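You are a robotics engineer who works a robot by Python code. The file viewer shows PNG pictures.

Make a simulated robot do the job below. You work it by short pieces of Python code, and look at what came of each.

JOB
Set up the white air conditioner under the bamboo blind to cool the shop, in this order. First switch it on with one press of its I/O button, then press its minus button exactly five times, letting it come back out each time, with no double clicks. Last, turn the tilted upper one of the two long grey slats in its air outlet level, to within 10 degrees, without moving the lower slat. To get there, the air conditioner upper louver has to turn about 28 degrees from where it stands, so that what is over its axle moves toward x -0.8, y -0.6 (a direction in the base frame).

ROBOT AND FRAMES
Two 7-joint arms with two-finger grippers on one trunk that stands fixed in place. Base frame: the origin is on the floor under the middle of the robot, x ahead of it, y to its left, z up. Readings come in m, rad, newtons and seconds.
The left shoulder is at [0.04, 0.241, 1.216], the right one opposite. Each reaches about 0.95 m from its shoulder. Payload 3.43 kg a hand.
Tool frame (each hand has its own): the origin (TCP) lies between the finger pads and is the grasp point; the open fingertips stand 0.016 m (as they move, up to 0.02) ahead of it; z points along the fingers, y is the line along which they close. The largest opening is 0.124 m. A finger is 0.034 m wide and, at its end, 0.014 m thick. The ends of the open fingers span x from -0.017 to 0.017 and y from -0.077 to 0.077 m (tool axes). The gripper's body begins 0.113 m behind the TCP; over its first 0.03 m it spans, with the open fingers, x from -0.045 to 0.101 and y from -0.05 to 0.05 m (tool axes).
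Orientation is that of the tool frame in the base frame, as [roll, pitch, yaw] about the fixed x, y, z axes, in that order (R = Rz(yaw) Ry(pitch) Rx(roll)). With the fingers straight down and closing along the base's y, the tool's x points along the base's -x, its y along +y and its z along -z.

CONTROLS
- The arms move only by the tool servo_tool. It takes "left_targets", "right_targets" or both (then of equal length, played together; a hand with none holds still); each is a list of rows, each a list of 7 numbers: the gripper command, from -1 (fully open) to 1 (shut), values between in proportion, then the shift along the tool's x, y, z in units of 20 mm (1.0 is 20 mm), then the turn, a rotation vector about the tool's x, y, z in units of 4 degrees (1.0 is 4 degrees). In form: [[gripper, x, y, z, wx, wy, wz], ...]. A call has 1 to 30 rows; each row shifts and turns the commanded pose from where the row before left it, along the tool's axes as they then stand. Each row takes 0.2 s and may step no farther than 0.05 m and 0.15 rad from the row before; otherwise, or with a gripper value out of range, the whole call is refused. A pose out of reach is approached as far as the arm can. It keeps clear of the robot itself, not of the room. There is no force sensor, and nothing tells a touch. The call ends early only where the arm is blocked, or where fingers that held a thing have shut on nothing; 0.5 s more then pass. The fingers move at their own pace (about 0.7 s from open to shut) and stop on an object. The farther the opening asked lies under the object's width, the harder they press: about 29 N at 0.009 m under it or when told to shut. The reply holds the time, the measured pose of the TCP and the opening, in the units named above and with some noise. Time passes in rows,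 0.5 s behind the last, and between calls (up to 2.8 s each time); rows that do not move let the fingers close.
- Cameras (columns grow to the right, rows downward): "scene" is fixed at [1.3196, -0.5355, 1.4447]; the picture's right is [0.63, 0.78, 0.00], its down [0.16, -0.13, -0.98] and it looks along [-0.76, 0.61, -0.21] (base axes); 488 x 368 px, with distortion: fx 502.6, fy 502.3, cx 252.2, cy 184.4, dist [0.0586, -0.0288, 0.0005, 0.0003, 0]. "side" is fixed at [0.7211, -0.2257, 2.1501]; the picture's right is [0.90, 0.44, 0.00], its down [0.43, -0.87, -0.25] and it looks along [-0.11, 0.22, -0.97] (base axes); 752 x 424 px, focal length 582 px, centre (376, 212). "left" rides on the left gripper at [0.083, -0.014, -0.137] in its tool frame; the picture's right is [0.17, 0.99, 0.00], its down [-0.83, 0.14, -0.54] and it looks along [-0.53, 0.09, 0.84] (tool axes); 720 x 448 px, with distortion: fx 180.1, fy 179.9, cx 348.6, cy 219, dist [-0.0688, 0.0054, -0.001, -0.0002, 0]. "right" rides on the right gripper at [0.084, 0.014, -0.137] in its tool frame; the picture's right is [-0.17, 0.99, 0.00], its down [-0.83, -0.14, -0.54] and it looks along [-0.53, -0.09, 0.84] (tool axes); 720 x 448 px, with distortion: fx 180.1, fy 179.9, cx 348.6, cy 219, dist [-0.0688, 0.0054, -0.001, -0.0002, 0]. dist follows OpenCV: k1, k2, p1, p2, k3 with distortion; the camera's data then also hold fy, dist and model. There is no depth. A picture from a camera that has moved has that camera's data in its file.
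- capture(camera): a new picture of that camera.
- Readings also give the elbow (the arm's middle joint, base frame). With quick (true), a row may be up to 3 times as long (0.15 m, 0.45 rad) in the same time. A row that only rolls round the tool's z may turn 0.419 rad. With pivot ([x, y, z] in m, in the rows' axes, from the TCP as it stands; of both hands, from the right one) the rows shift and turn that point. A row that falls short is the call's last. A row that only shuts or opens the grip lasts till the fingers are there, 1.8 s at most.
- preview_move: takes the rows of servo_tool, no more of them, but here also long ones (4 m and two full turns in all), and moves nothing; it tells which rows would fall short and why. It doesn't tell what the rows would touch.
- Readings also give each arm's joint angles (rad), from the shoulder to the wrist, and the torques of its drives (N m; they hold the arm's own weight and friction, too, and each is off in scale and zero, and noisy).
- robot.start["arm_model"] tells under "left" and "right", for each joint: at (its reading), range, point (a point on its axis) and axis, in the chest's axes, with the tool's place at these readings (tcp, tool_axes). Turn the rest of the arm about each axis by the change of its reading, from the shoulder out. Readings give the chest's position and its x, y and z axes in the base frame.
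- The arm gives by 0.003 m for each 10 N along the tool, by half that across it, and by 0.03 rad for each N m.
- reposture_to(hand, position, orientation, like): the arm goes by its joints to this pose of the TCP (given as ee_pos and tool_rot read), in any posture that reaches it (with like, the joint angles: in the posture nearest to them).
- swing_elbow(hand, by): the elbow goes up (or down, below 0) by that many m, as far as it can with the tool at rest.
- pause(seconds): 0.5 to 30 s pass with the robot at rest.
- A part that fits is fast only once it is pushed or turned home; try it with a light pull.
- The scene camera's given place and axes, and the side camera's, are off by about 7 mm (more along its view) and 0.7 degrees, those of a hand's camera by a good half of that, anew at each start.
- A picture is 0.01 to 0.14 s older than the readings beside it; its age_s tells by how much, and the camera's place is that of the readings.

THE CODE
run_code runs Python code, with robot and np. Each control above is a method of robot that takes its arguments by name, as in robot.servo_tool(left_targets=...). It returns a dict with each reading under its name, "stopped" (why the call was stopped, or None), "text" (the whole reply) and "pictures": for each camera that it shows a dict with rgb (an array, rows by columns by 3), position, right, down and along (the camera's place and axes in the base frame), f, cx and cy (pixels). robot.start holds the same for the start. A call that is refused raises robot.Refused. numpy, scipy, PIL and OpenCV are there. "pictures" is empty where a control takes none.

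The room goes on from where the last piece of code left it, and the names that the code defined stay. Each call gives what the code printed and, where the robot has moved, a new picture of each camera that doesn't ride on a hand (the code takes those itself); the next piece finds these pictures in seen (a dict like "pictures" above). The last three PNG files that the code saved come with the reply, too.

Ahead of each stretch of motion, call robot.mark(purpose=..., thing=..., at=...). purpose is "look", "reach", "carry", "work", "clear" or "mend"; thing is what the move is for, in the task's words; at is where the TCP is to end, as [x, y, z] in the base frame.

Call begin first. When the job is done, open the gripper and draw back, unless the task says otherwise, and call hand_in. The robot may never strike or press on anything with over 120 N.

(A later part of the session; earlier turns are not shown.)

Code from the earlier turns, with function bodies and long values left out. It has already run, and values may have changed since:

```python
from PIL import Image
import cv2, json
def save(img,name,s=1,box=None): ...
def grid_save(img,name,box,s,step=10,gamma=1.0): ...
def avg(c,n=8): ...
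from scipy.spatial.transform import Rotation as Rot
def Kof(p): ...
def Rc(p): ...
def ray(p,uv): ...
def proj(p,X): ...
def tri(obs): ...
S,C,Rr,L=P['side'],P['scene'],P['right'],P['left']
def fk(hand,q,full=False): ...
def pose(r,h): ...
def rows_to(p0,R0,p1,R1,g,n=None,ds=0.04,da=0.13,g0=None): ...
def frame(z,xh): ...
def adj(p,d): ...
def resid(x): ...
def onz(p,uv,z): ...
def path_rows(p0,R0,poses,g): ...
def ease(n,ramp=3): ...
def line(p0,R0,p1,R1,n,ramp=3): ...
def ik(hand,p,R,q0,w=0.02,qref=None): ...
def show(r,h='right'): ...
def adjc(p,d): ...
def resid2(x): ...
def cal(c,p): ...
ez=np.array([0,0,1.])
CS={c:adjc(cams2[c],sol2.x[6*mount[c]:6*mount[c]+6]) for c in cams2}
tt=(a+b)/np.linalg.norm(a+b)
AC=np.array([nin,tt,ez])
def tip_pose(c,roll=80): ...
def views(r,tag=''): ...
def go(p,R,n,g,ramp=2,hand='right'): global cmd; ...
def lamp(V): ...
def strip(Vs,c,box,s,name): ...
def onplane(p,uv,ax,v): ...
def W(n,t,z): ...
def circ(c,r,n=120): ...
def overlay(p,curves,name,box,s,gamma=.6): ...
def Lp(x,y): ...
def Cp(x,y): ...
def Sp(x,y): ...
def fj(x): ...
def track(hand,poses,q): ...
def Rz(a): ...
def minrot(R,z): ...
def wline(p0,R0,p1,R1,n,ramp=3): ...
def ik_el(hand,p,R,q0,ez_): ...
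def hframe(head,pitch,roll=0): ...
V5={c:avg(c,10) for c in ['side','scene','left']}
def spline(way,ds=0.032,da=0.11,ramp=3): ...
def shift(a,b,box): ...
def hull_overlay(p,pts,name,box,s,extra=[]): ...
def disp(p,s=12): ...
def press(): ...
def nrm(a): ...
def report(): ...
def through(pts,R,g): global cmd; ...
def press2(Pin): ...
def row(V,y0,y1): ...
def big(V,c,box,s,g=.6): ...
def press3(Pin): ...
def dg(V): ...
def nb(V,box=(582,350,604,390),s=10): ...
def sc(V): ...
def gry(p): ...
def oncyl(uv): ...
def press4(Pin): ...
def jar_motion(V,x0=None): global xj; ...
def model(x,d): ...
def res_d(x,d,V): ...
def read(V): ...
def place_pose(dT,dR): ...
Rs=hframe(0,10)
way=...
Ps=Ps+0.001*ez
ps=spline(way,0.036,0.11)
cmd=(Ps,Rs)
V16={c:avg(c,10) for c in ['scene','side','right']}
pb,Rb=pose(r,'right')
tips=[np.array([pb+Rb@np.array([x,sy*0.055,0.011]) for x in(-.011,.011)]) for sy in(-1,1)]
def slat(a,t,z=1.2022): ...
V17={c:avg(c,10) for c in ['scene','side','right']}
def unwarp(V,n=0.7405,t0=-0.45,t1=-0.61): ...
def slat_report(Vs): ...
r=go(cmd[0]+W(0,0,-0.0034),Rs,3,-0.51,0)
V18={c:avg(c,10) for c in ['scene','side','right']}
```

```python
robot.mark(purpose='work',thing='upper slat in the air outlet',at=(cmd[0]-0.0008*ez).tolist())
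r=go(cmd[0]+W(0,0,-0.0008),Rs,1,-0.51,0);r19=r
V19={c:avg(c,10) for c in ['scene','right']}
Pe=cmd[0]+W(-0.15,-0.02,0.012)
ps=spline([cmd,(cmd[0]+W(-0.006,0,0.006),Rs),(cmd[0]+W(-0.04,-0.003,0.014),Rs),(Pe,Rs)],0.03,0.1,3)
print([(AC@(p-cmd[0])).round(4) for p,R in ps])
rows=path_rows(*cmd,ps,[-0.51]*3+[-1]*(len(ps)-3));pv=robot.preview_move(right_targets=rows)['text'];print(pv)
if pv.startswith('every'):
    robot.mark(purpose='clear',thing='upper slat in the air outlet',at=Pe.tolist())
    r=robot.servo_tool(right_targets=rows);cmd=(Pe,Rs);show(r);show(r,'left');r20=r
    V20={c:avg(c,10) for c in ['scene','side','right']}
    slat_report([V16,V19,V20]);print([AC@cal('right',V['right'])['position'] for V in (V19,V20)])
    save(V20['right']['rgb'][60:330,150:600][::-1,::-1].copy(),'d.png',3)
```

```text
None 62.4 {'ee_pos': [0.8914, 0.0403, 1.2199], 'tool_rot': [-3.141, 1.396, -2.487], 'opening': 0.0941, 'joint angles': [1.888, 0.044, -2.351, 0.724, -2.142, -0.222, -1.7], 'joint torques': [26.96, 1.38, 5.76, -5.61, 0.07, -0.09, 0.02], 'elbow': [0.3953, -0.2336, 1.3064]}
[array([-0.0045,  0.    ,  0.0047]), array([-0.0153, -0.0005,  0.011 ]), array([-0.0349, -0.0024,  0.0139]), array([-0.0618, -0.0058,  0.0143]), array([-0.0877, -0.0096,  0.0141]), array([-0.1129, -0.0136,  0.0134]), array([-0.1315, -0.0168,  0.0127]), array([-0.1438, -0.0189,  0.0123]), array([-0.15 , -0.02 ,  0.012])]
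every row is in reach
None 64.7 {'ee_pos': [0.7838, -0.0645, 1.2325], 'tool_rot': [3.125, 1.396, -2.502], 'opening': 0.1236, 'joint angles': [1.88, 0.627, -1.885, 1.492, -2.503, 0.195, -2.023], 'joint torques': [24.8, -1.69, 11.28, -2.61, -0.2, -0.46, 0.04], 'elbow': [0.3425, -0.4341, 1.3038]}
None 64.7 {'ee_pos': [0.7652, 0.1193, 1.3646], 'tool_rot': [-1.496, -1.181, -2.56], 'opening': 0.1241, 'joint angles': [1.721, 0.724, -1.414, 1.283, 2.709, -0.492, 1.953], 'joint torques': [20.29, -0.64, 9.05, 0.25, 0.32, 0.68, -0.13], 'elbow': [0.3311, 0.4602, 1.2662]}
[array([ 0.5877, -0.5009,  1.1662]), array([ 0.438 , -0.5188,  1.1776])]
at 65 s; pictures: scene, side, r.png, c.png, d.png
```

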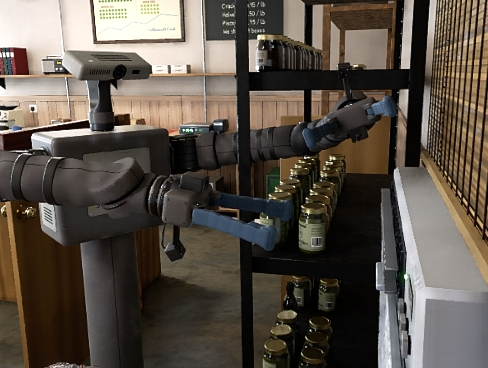

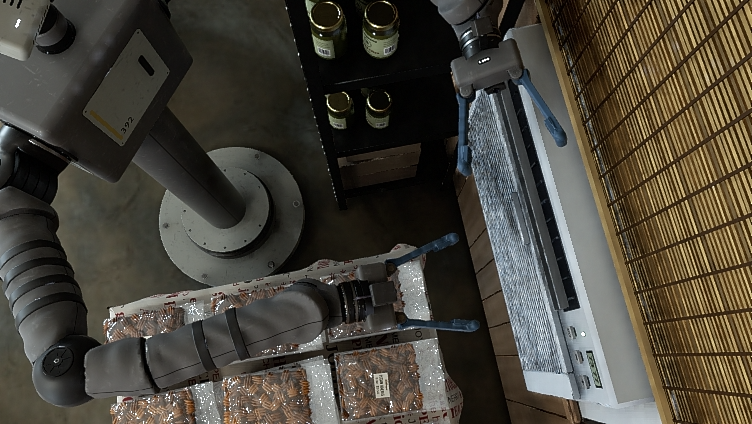

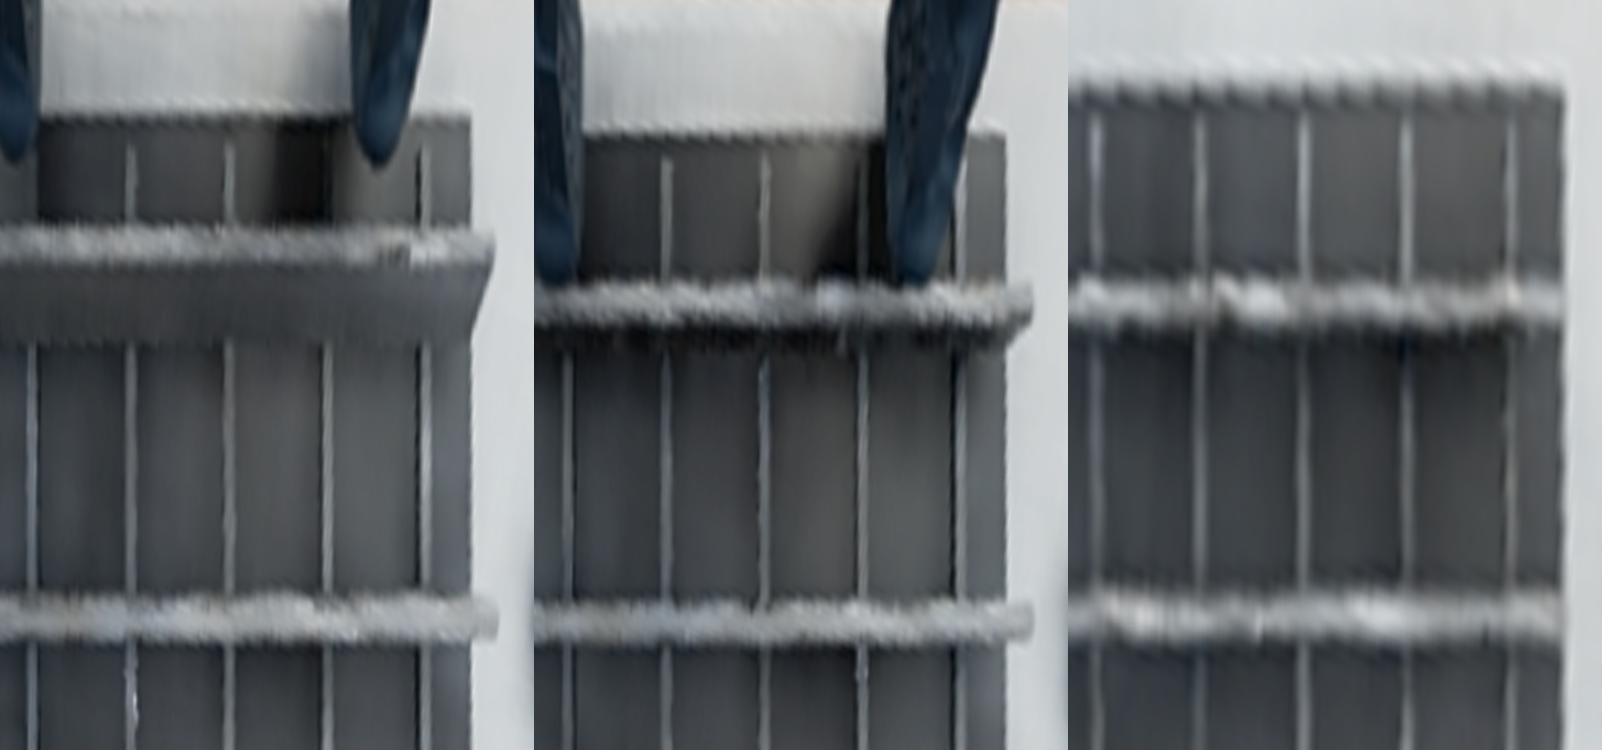

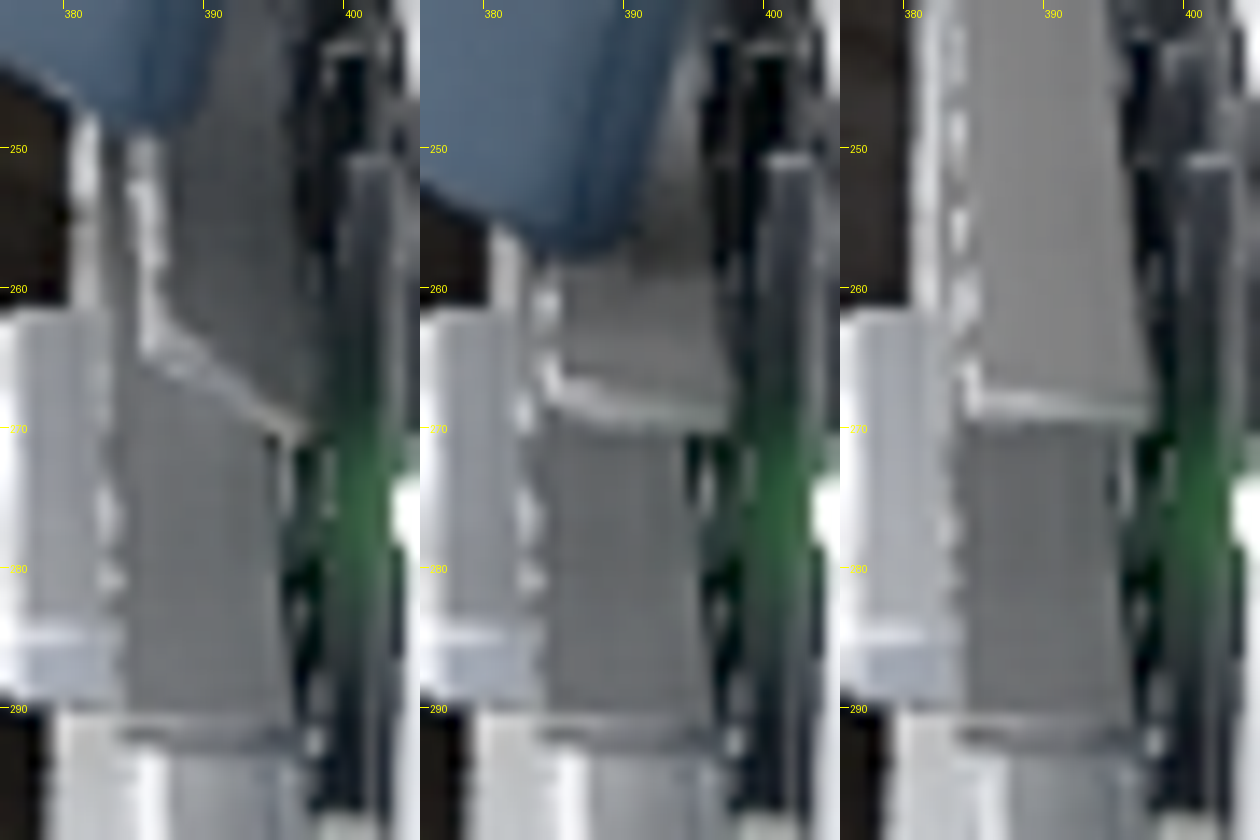

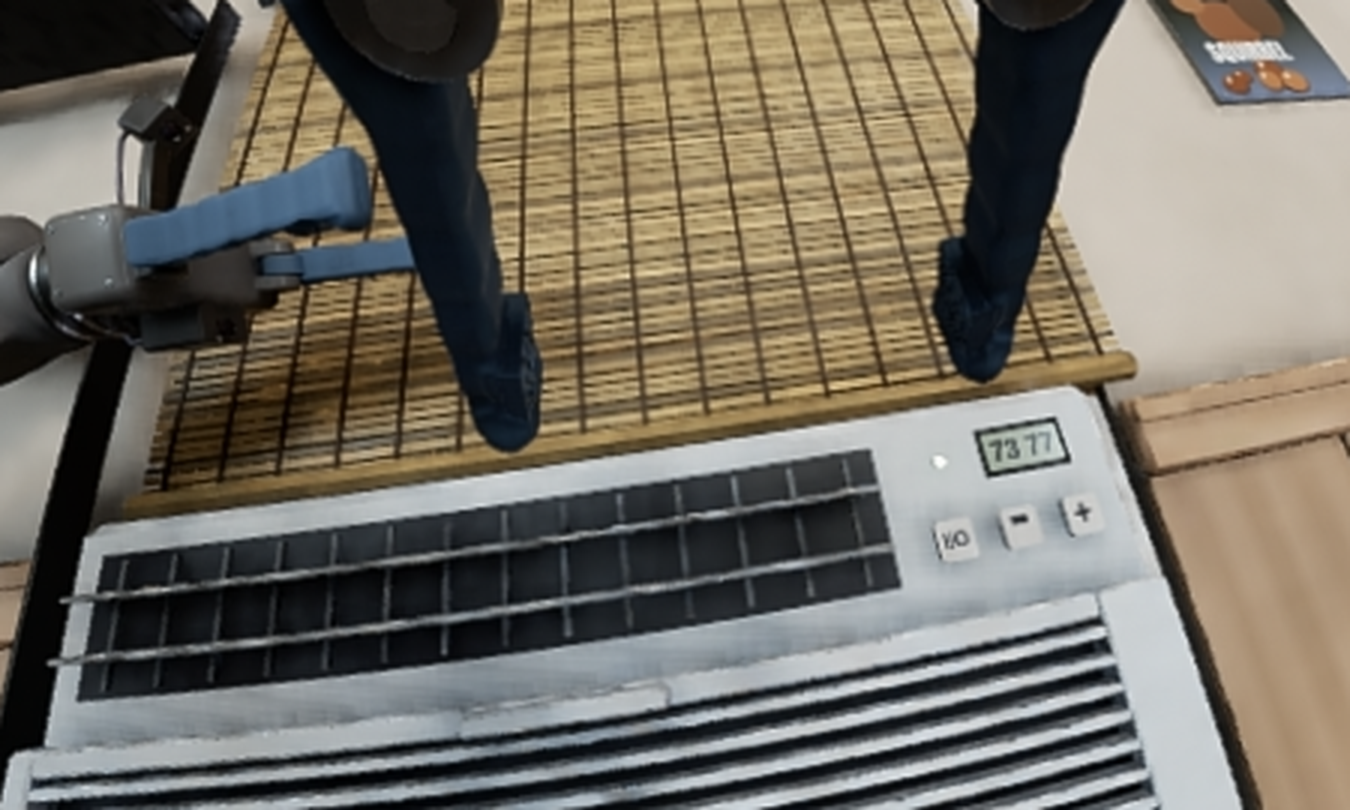

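```python
for nm,(a,b) in dict(start=((386.3,263.5),(397,270.2)),now=((384.7,268),(397.5,268.9)),lower=((384,291.7),(397,292.3))).items():
    A_,B_=[AC@onplane(CS['C'],uv,tt,-0.5972) for uv in(a,b)];print(nm,np.degrees(np.arctan2(A_[2]-B_[2],B_[0]-A_[0])).round(1))
Image.fromarray(np.hstack([big(V,'scene',(235,140,440,368),3.5) for V in [V5,V20]])).save('c.png')
Image.fromarray(np.vstack([np.clip(np.abs(V20['side']['rgb'].astype(int)-S['rgb'])*3,0,255).astype(np.uint8)])).save('s.png')
Image.fromarray(np.clip(np.abs(V20['scene']['rgb'].astype(int)-C['rgb'])*3,0,255).astype(np.uint8)).resize((976,736)).save('d.png')
print('jar lid shift px',shift(V5['side'],V20['side'],(365,1,396,30)),'neighbour',shift(S,V20['side'],(310,1,341,30)))
```

```text
start 30.8
now -0.3
lower -2.6
jar lid shift px [ 0.0009 -0.1028] neighbour [0.0151 0.0012]
at 65 s; pictures: c.png, s.png, d.png
```

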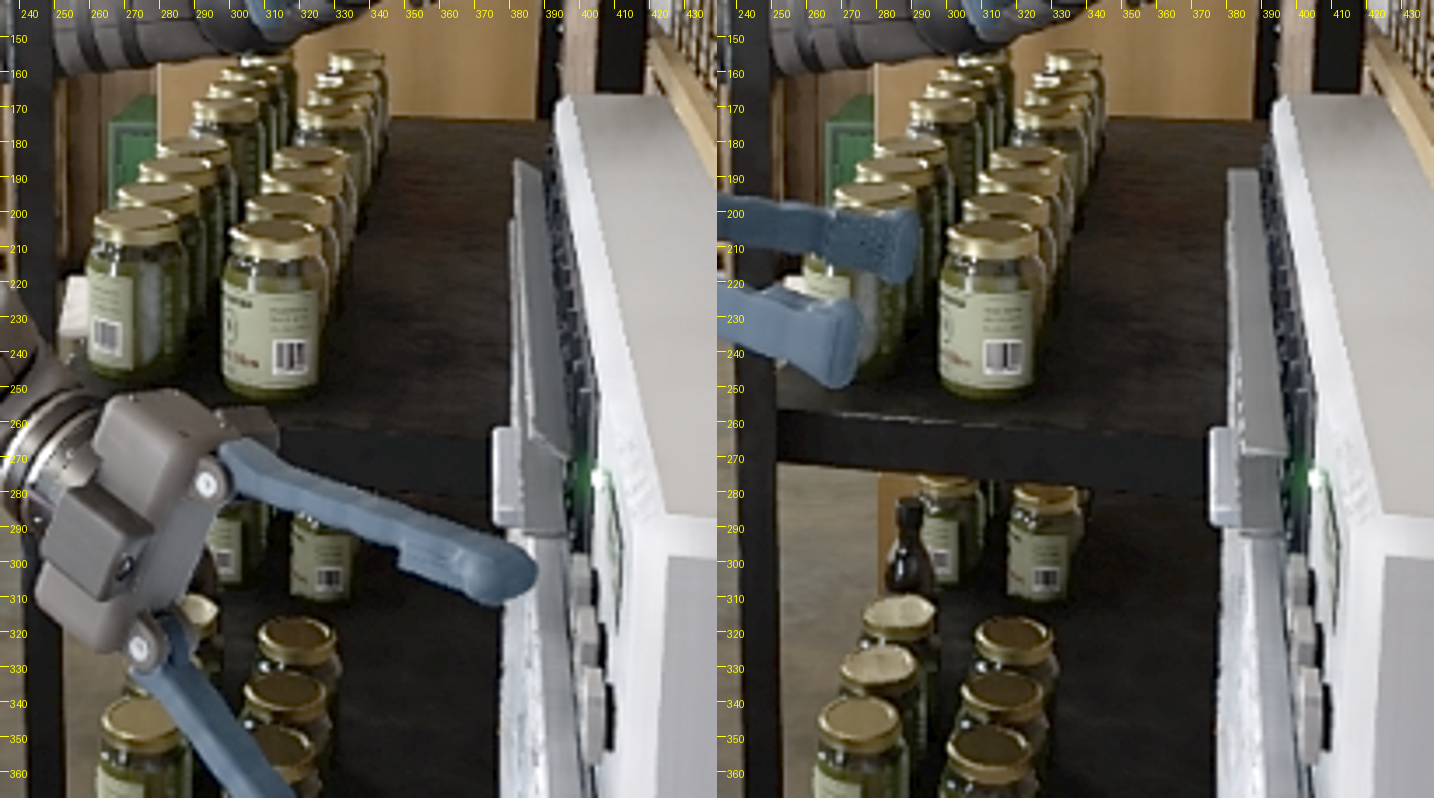

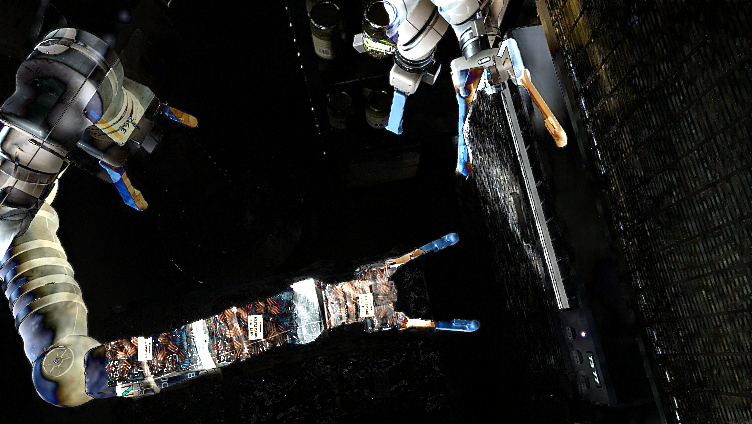

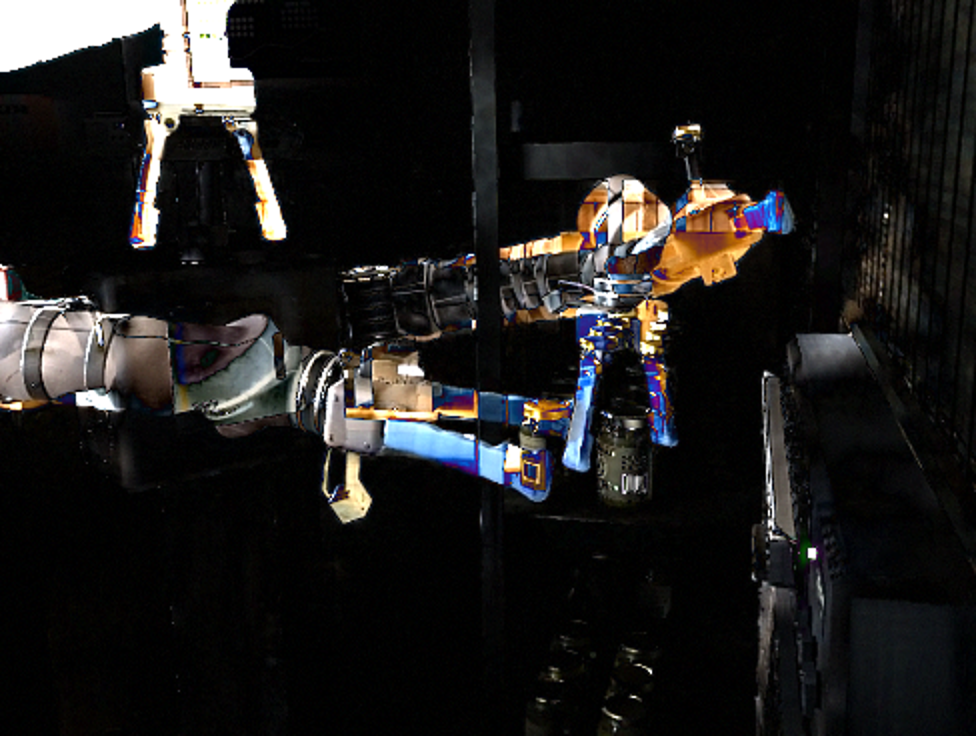

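Request:
hand_in()

```text
Handed in.
```

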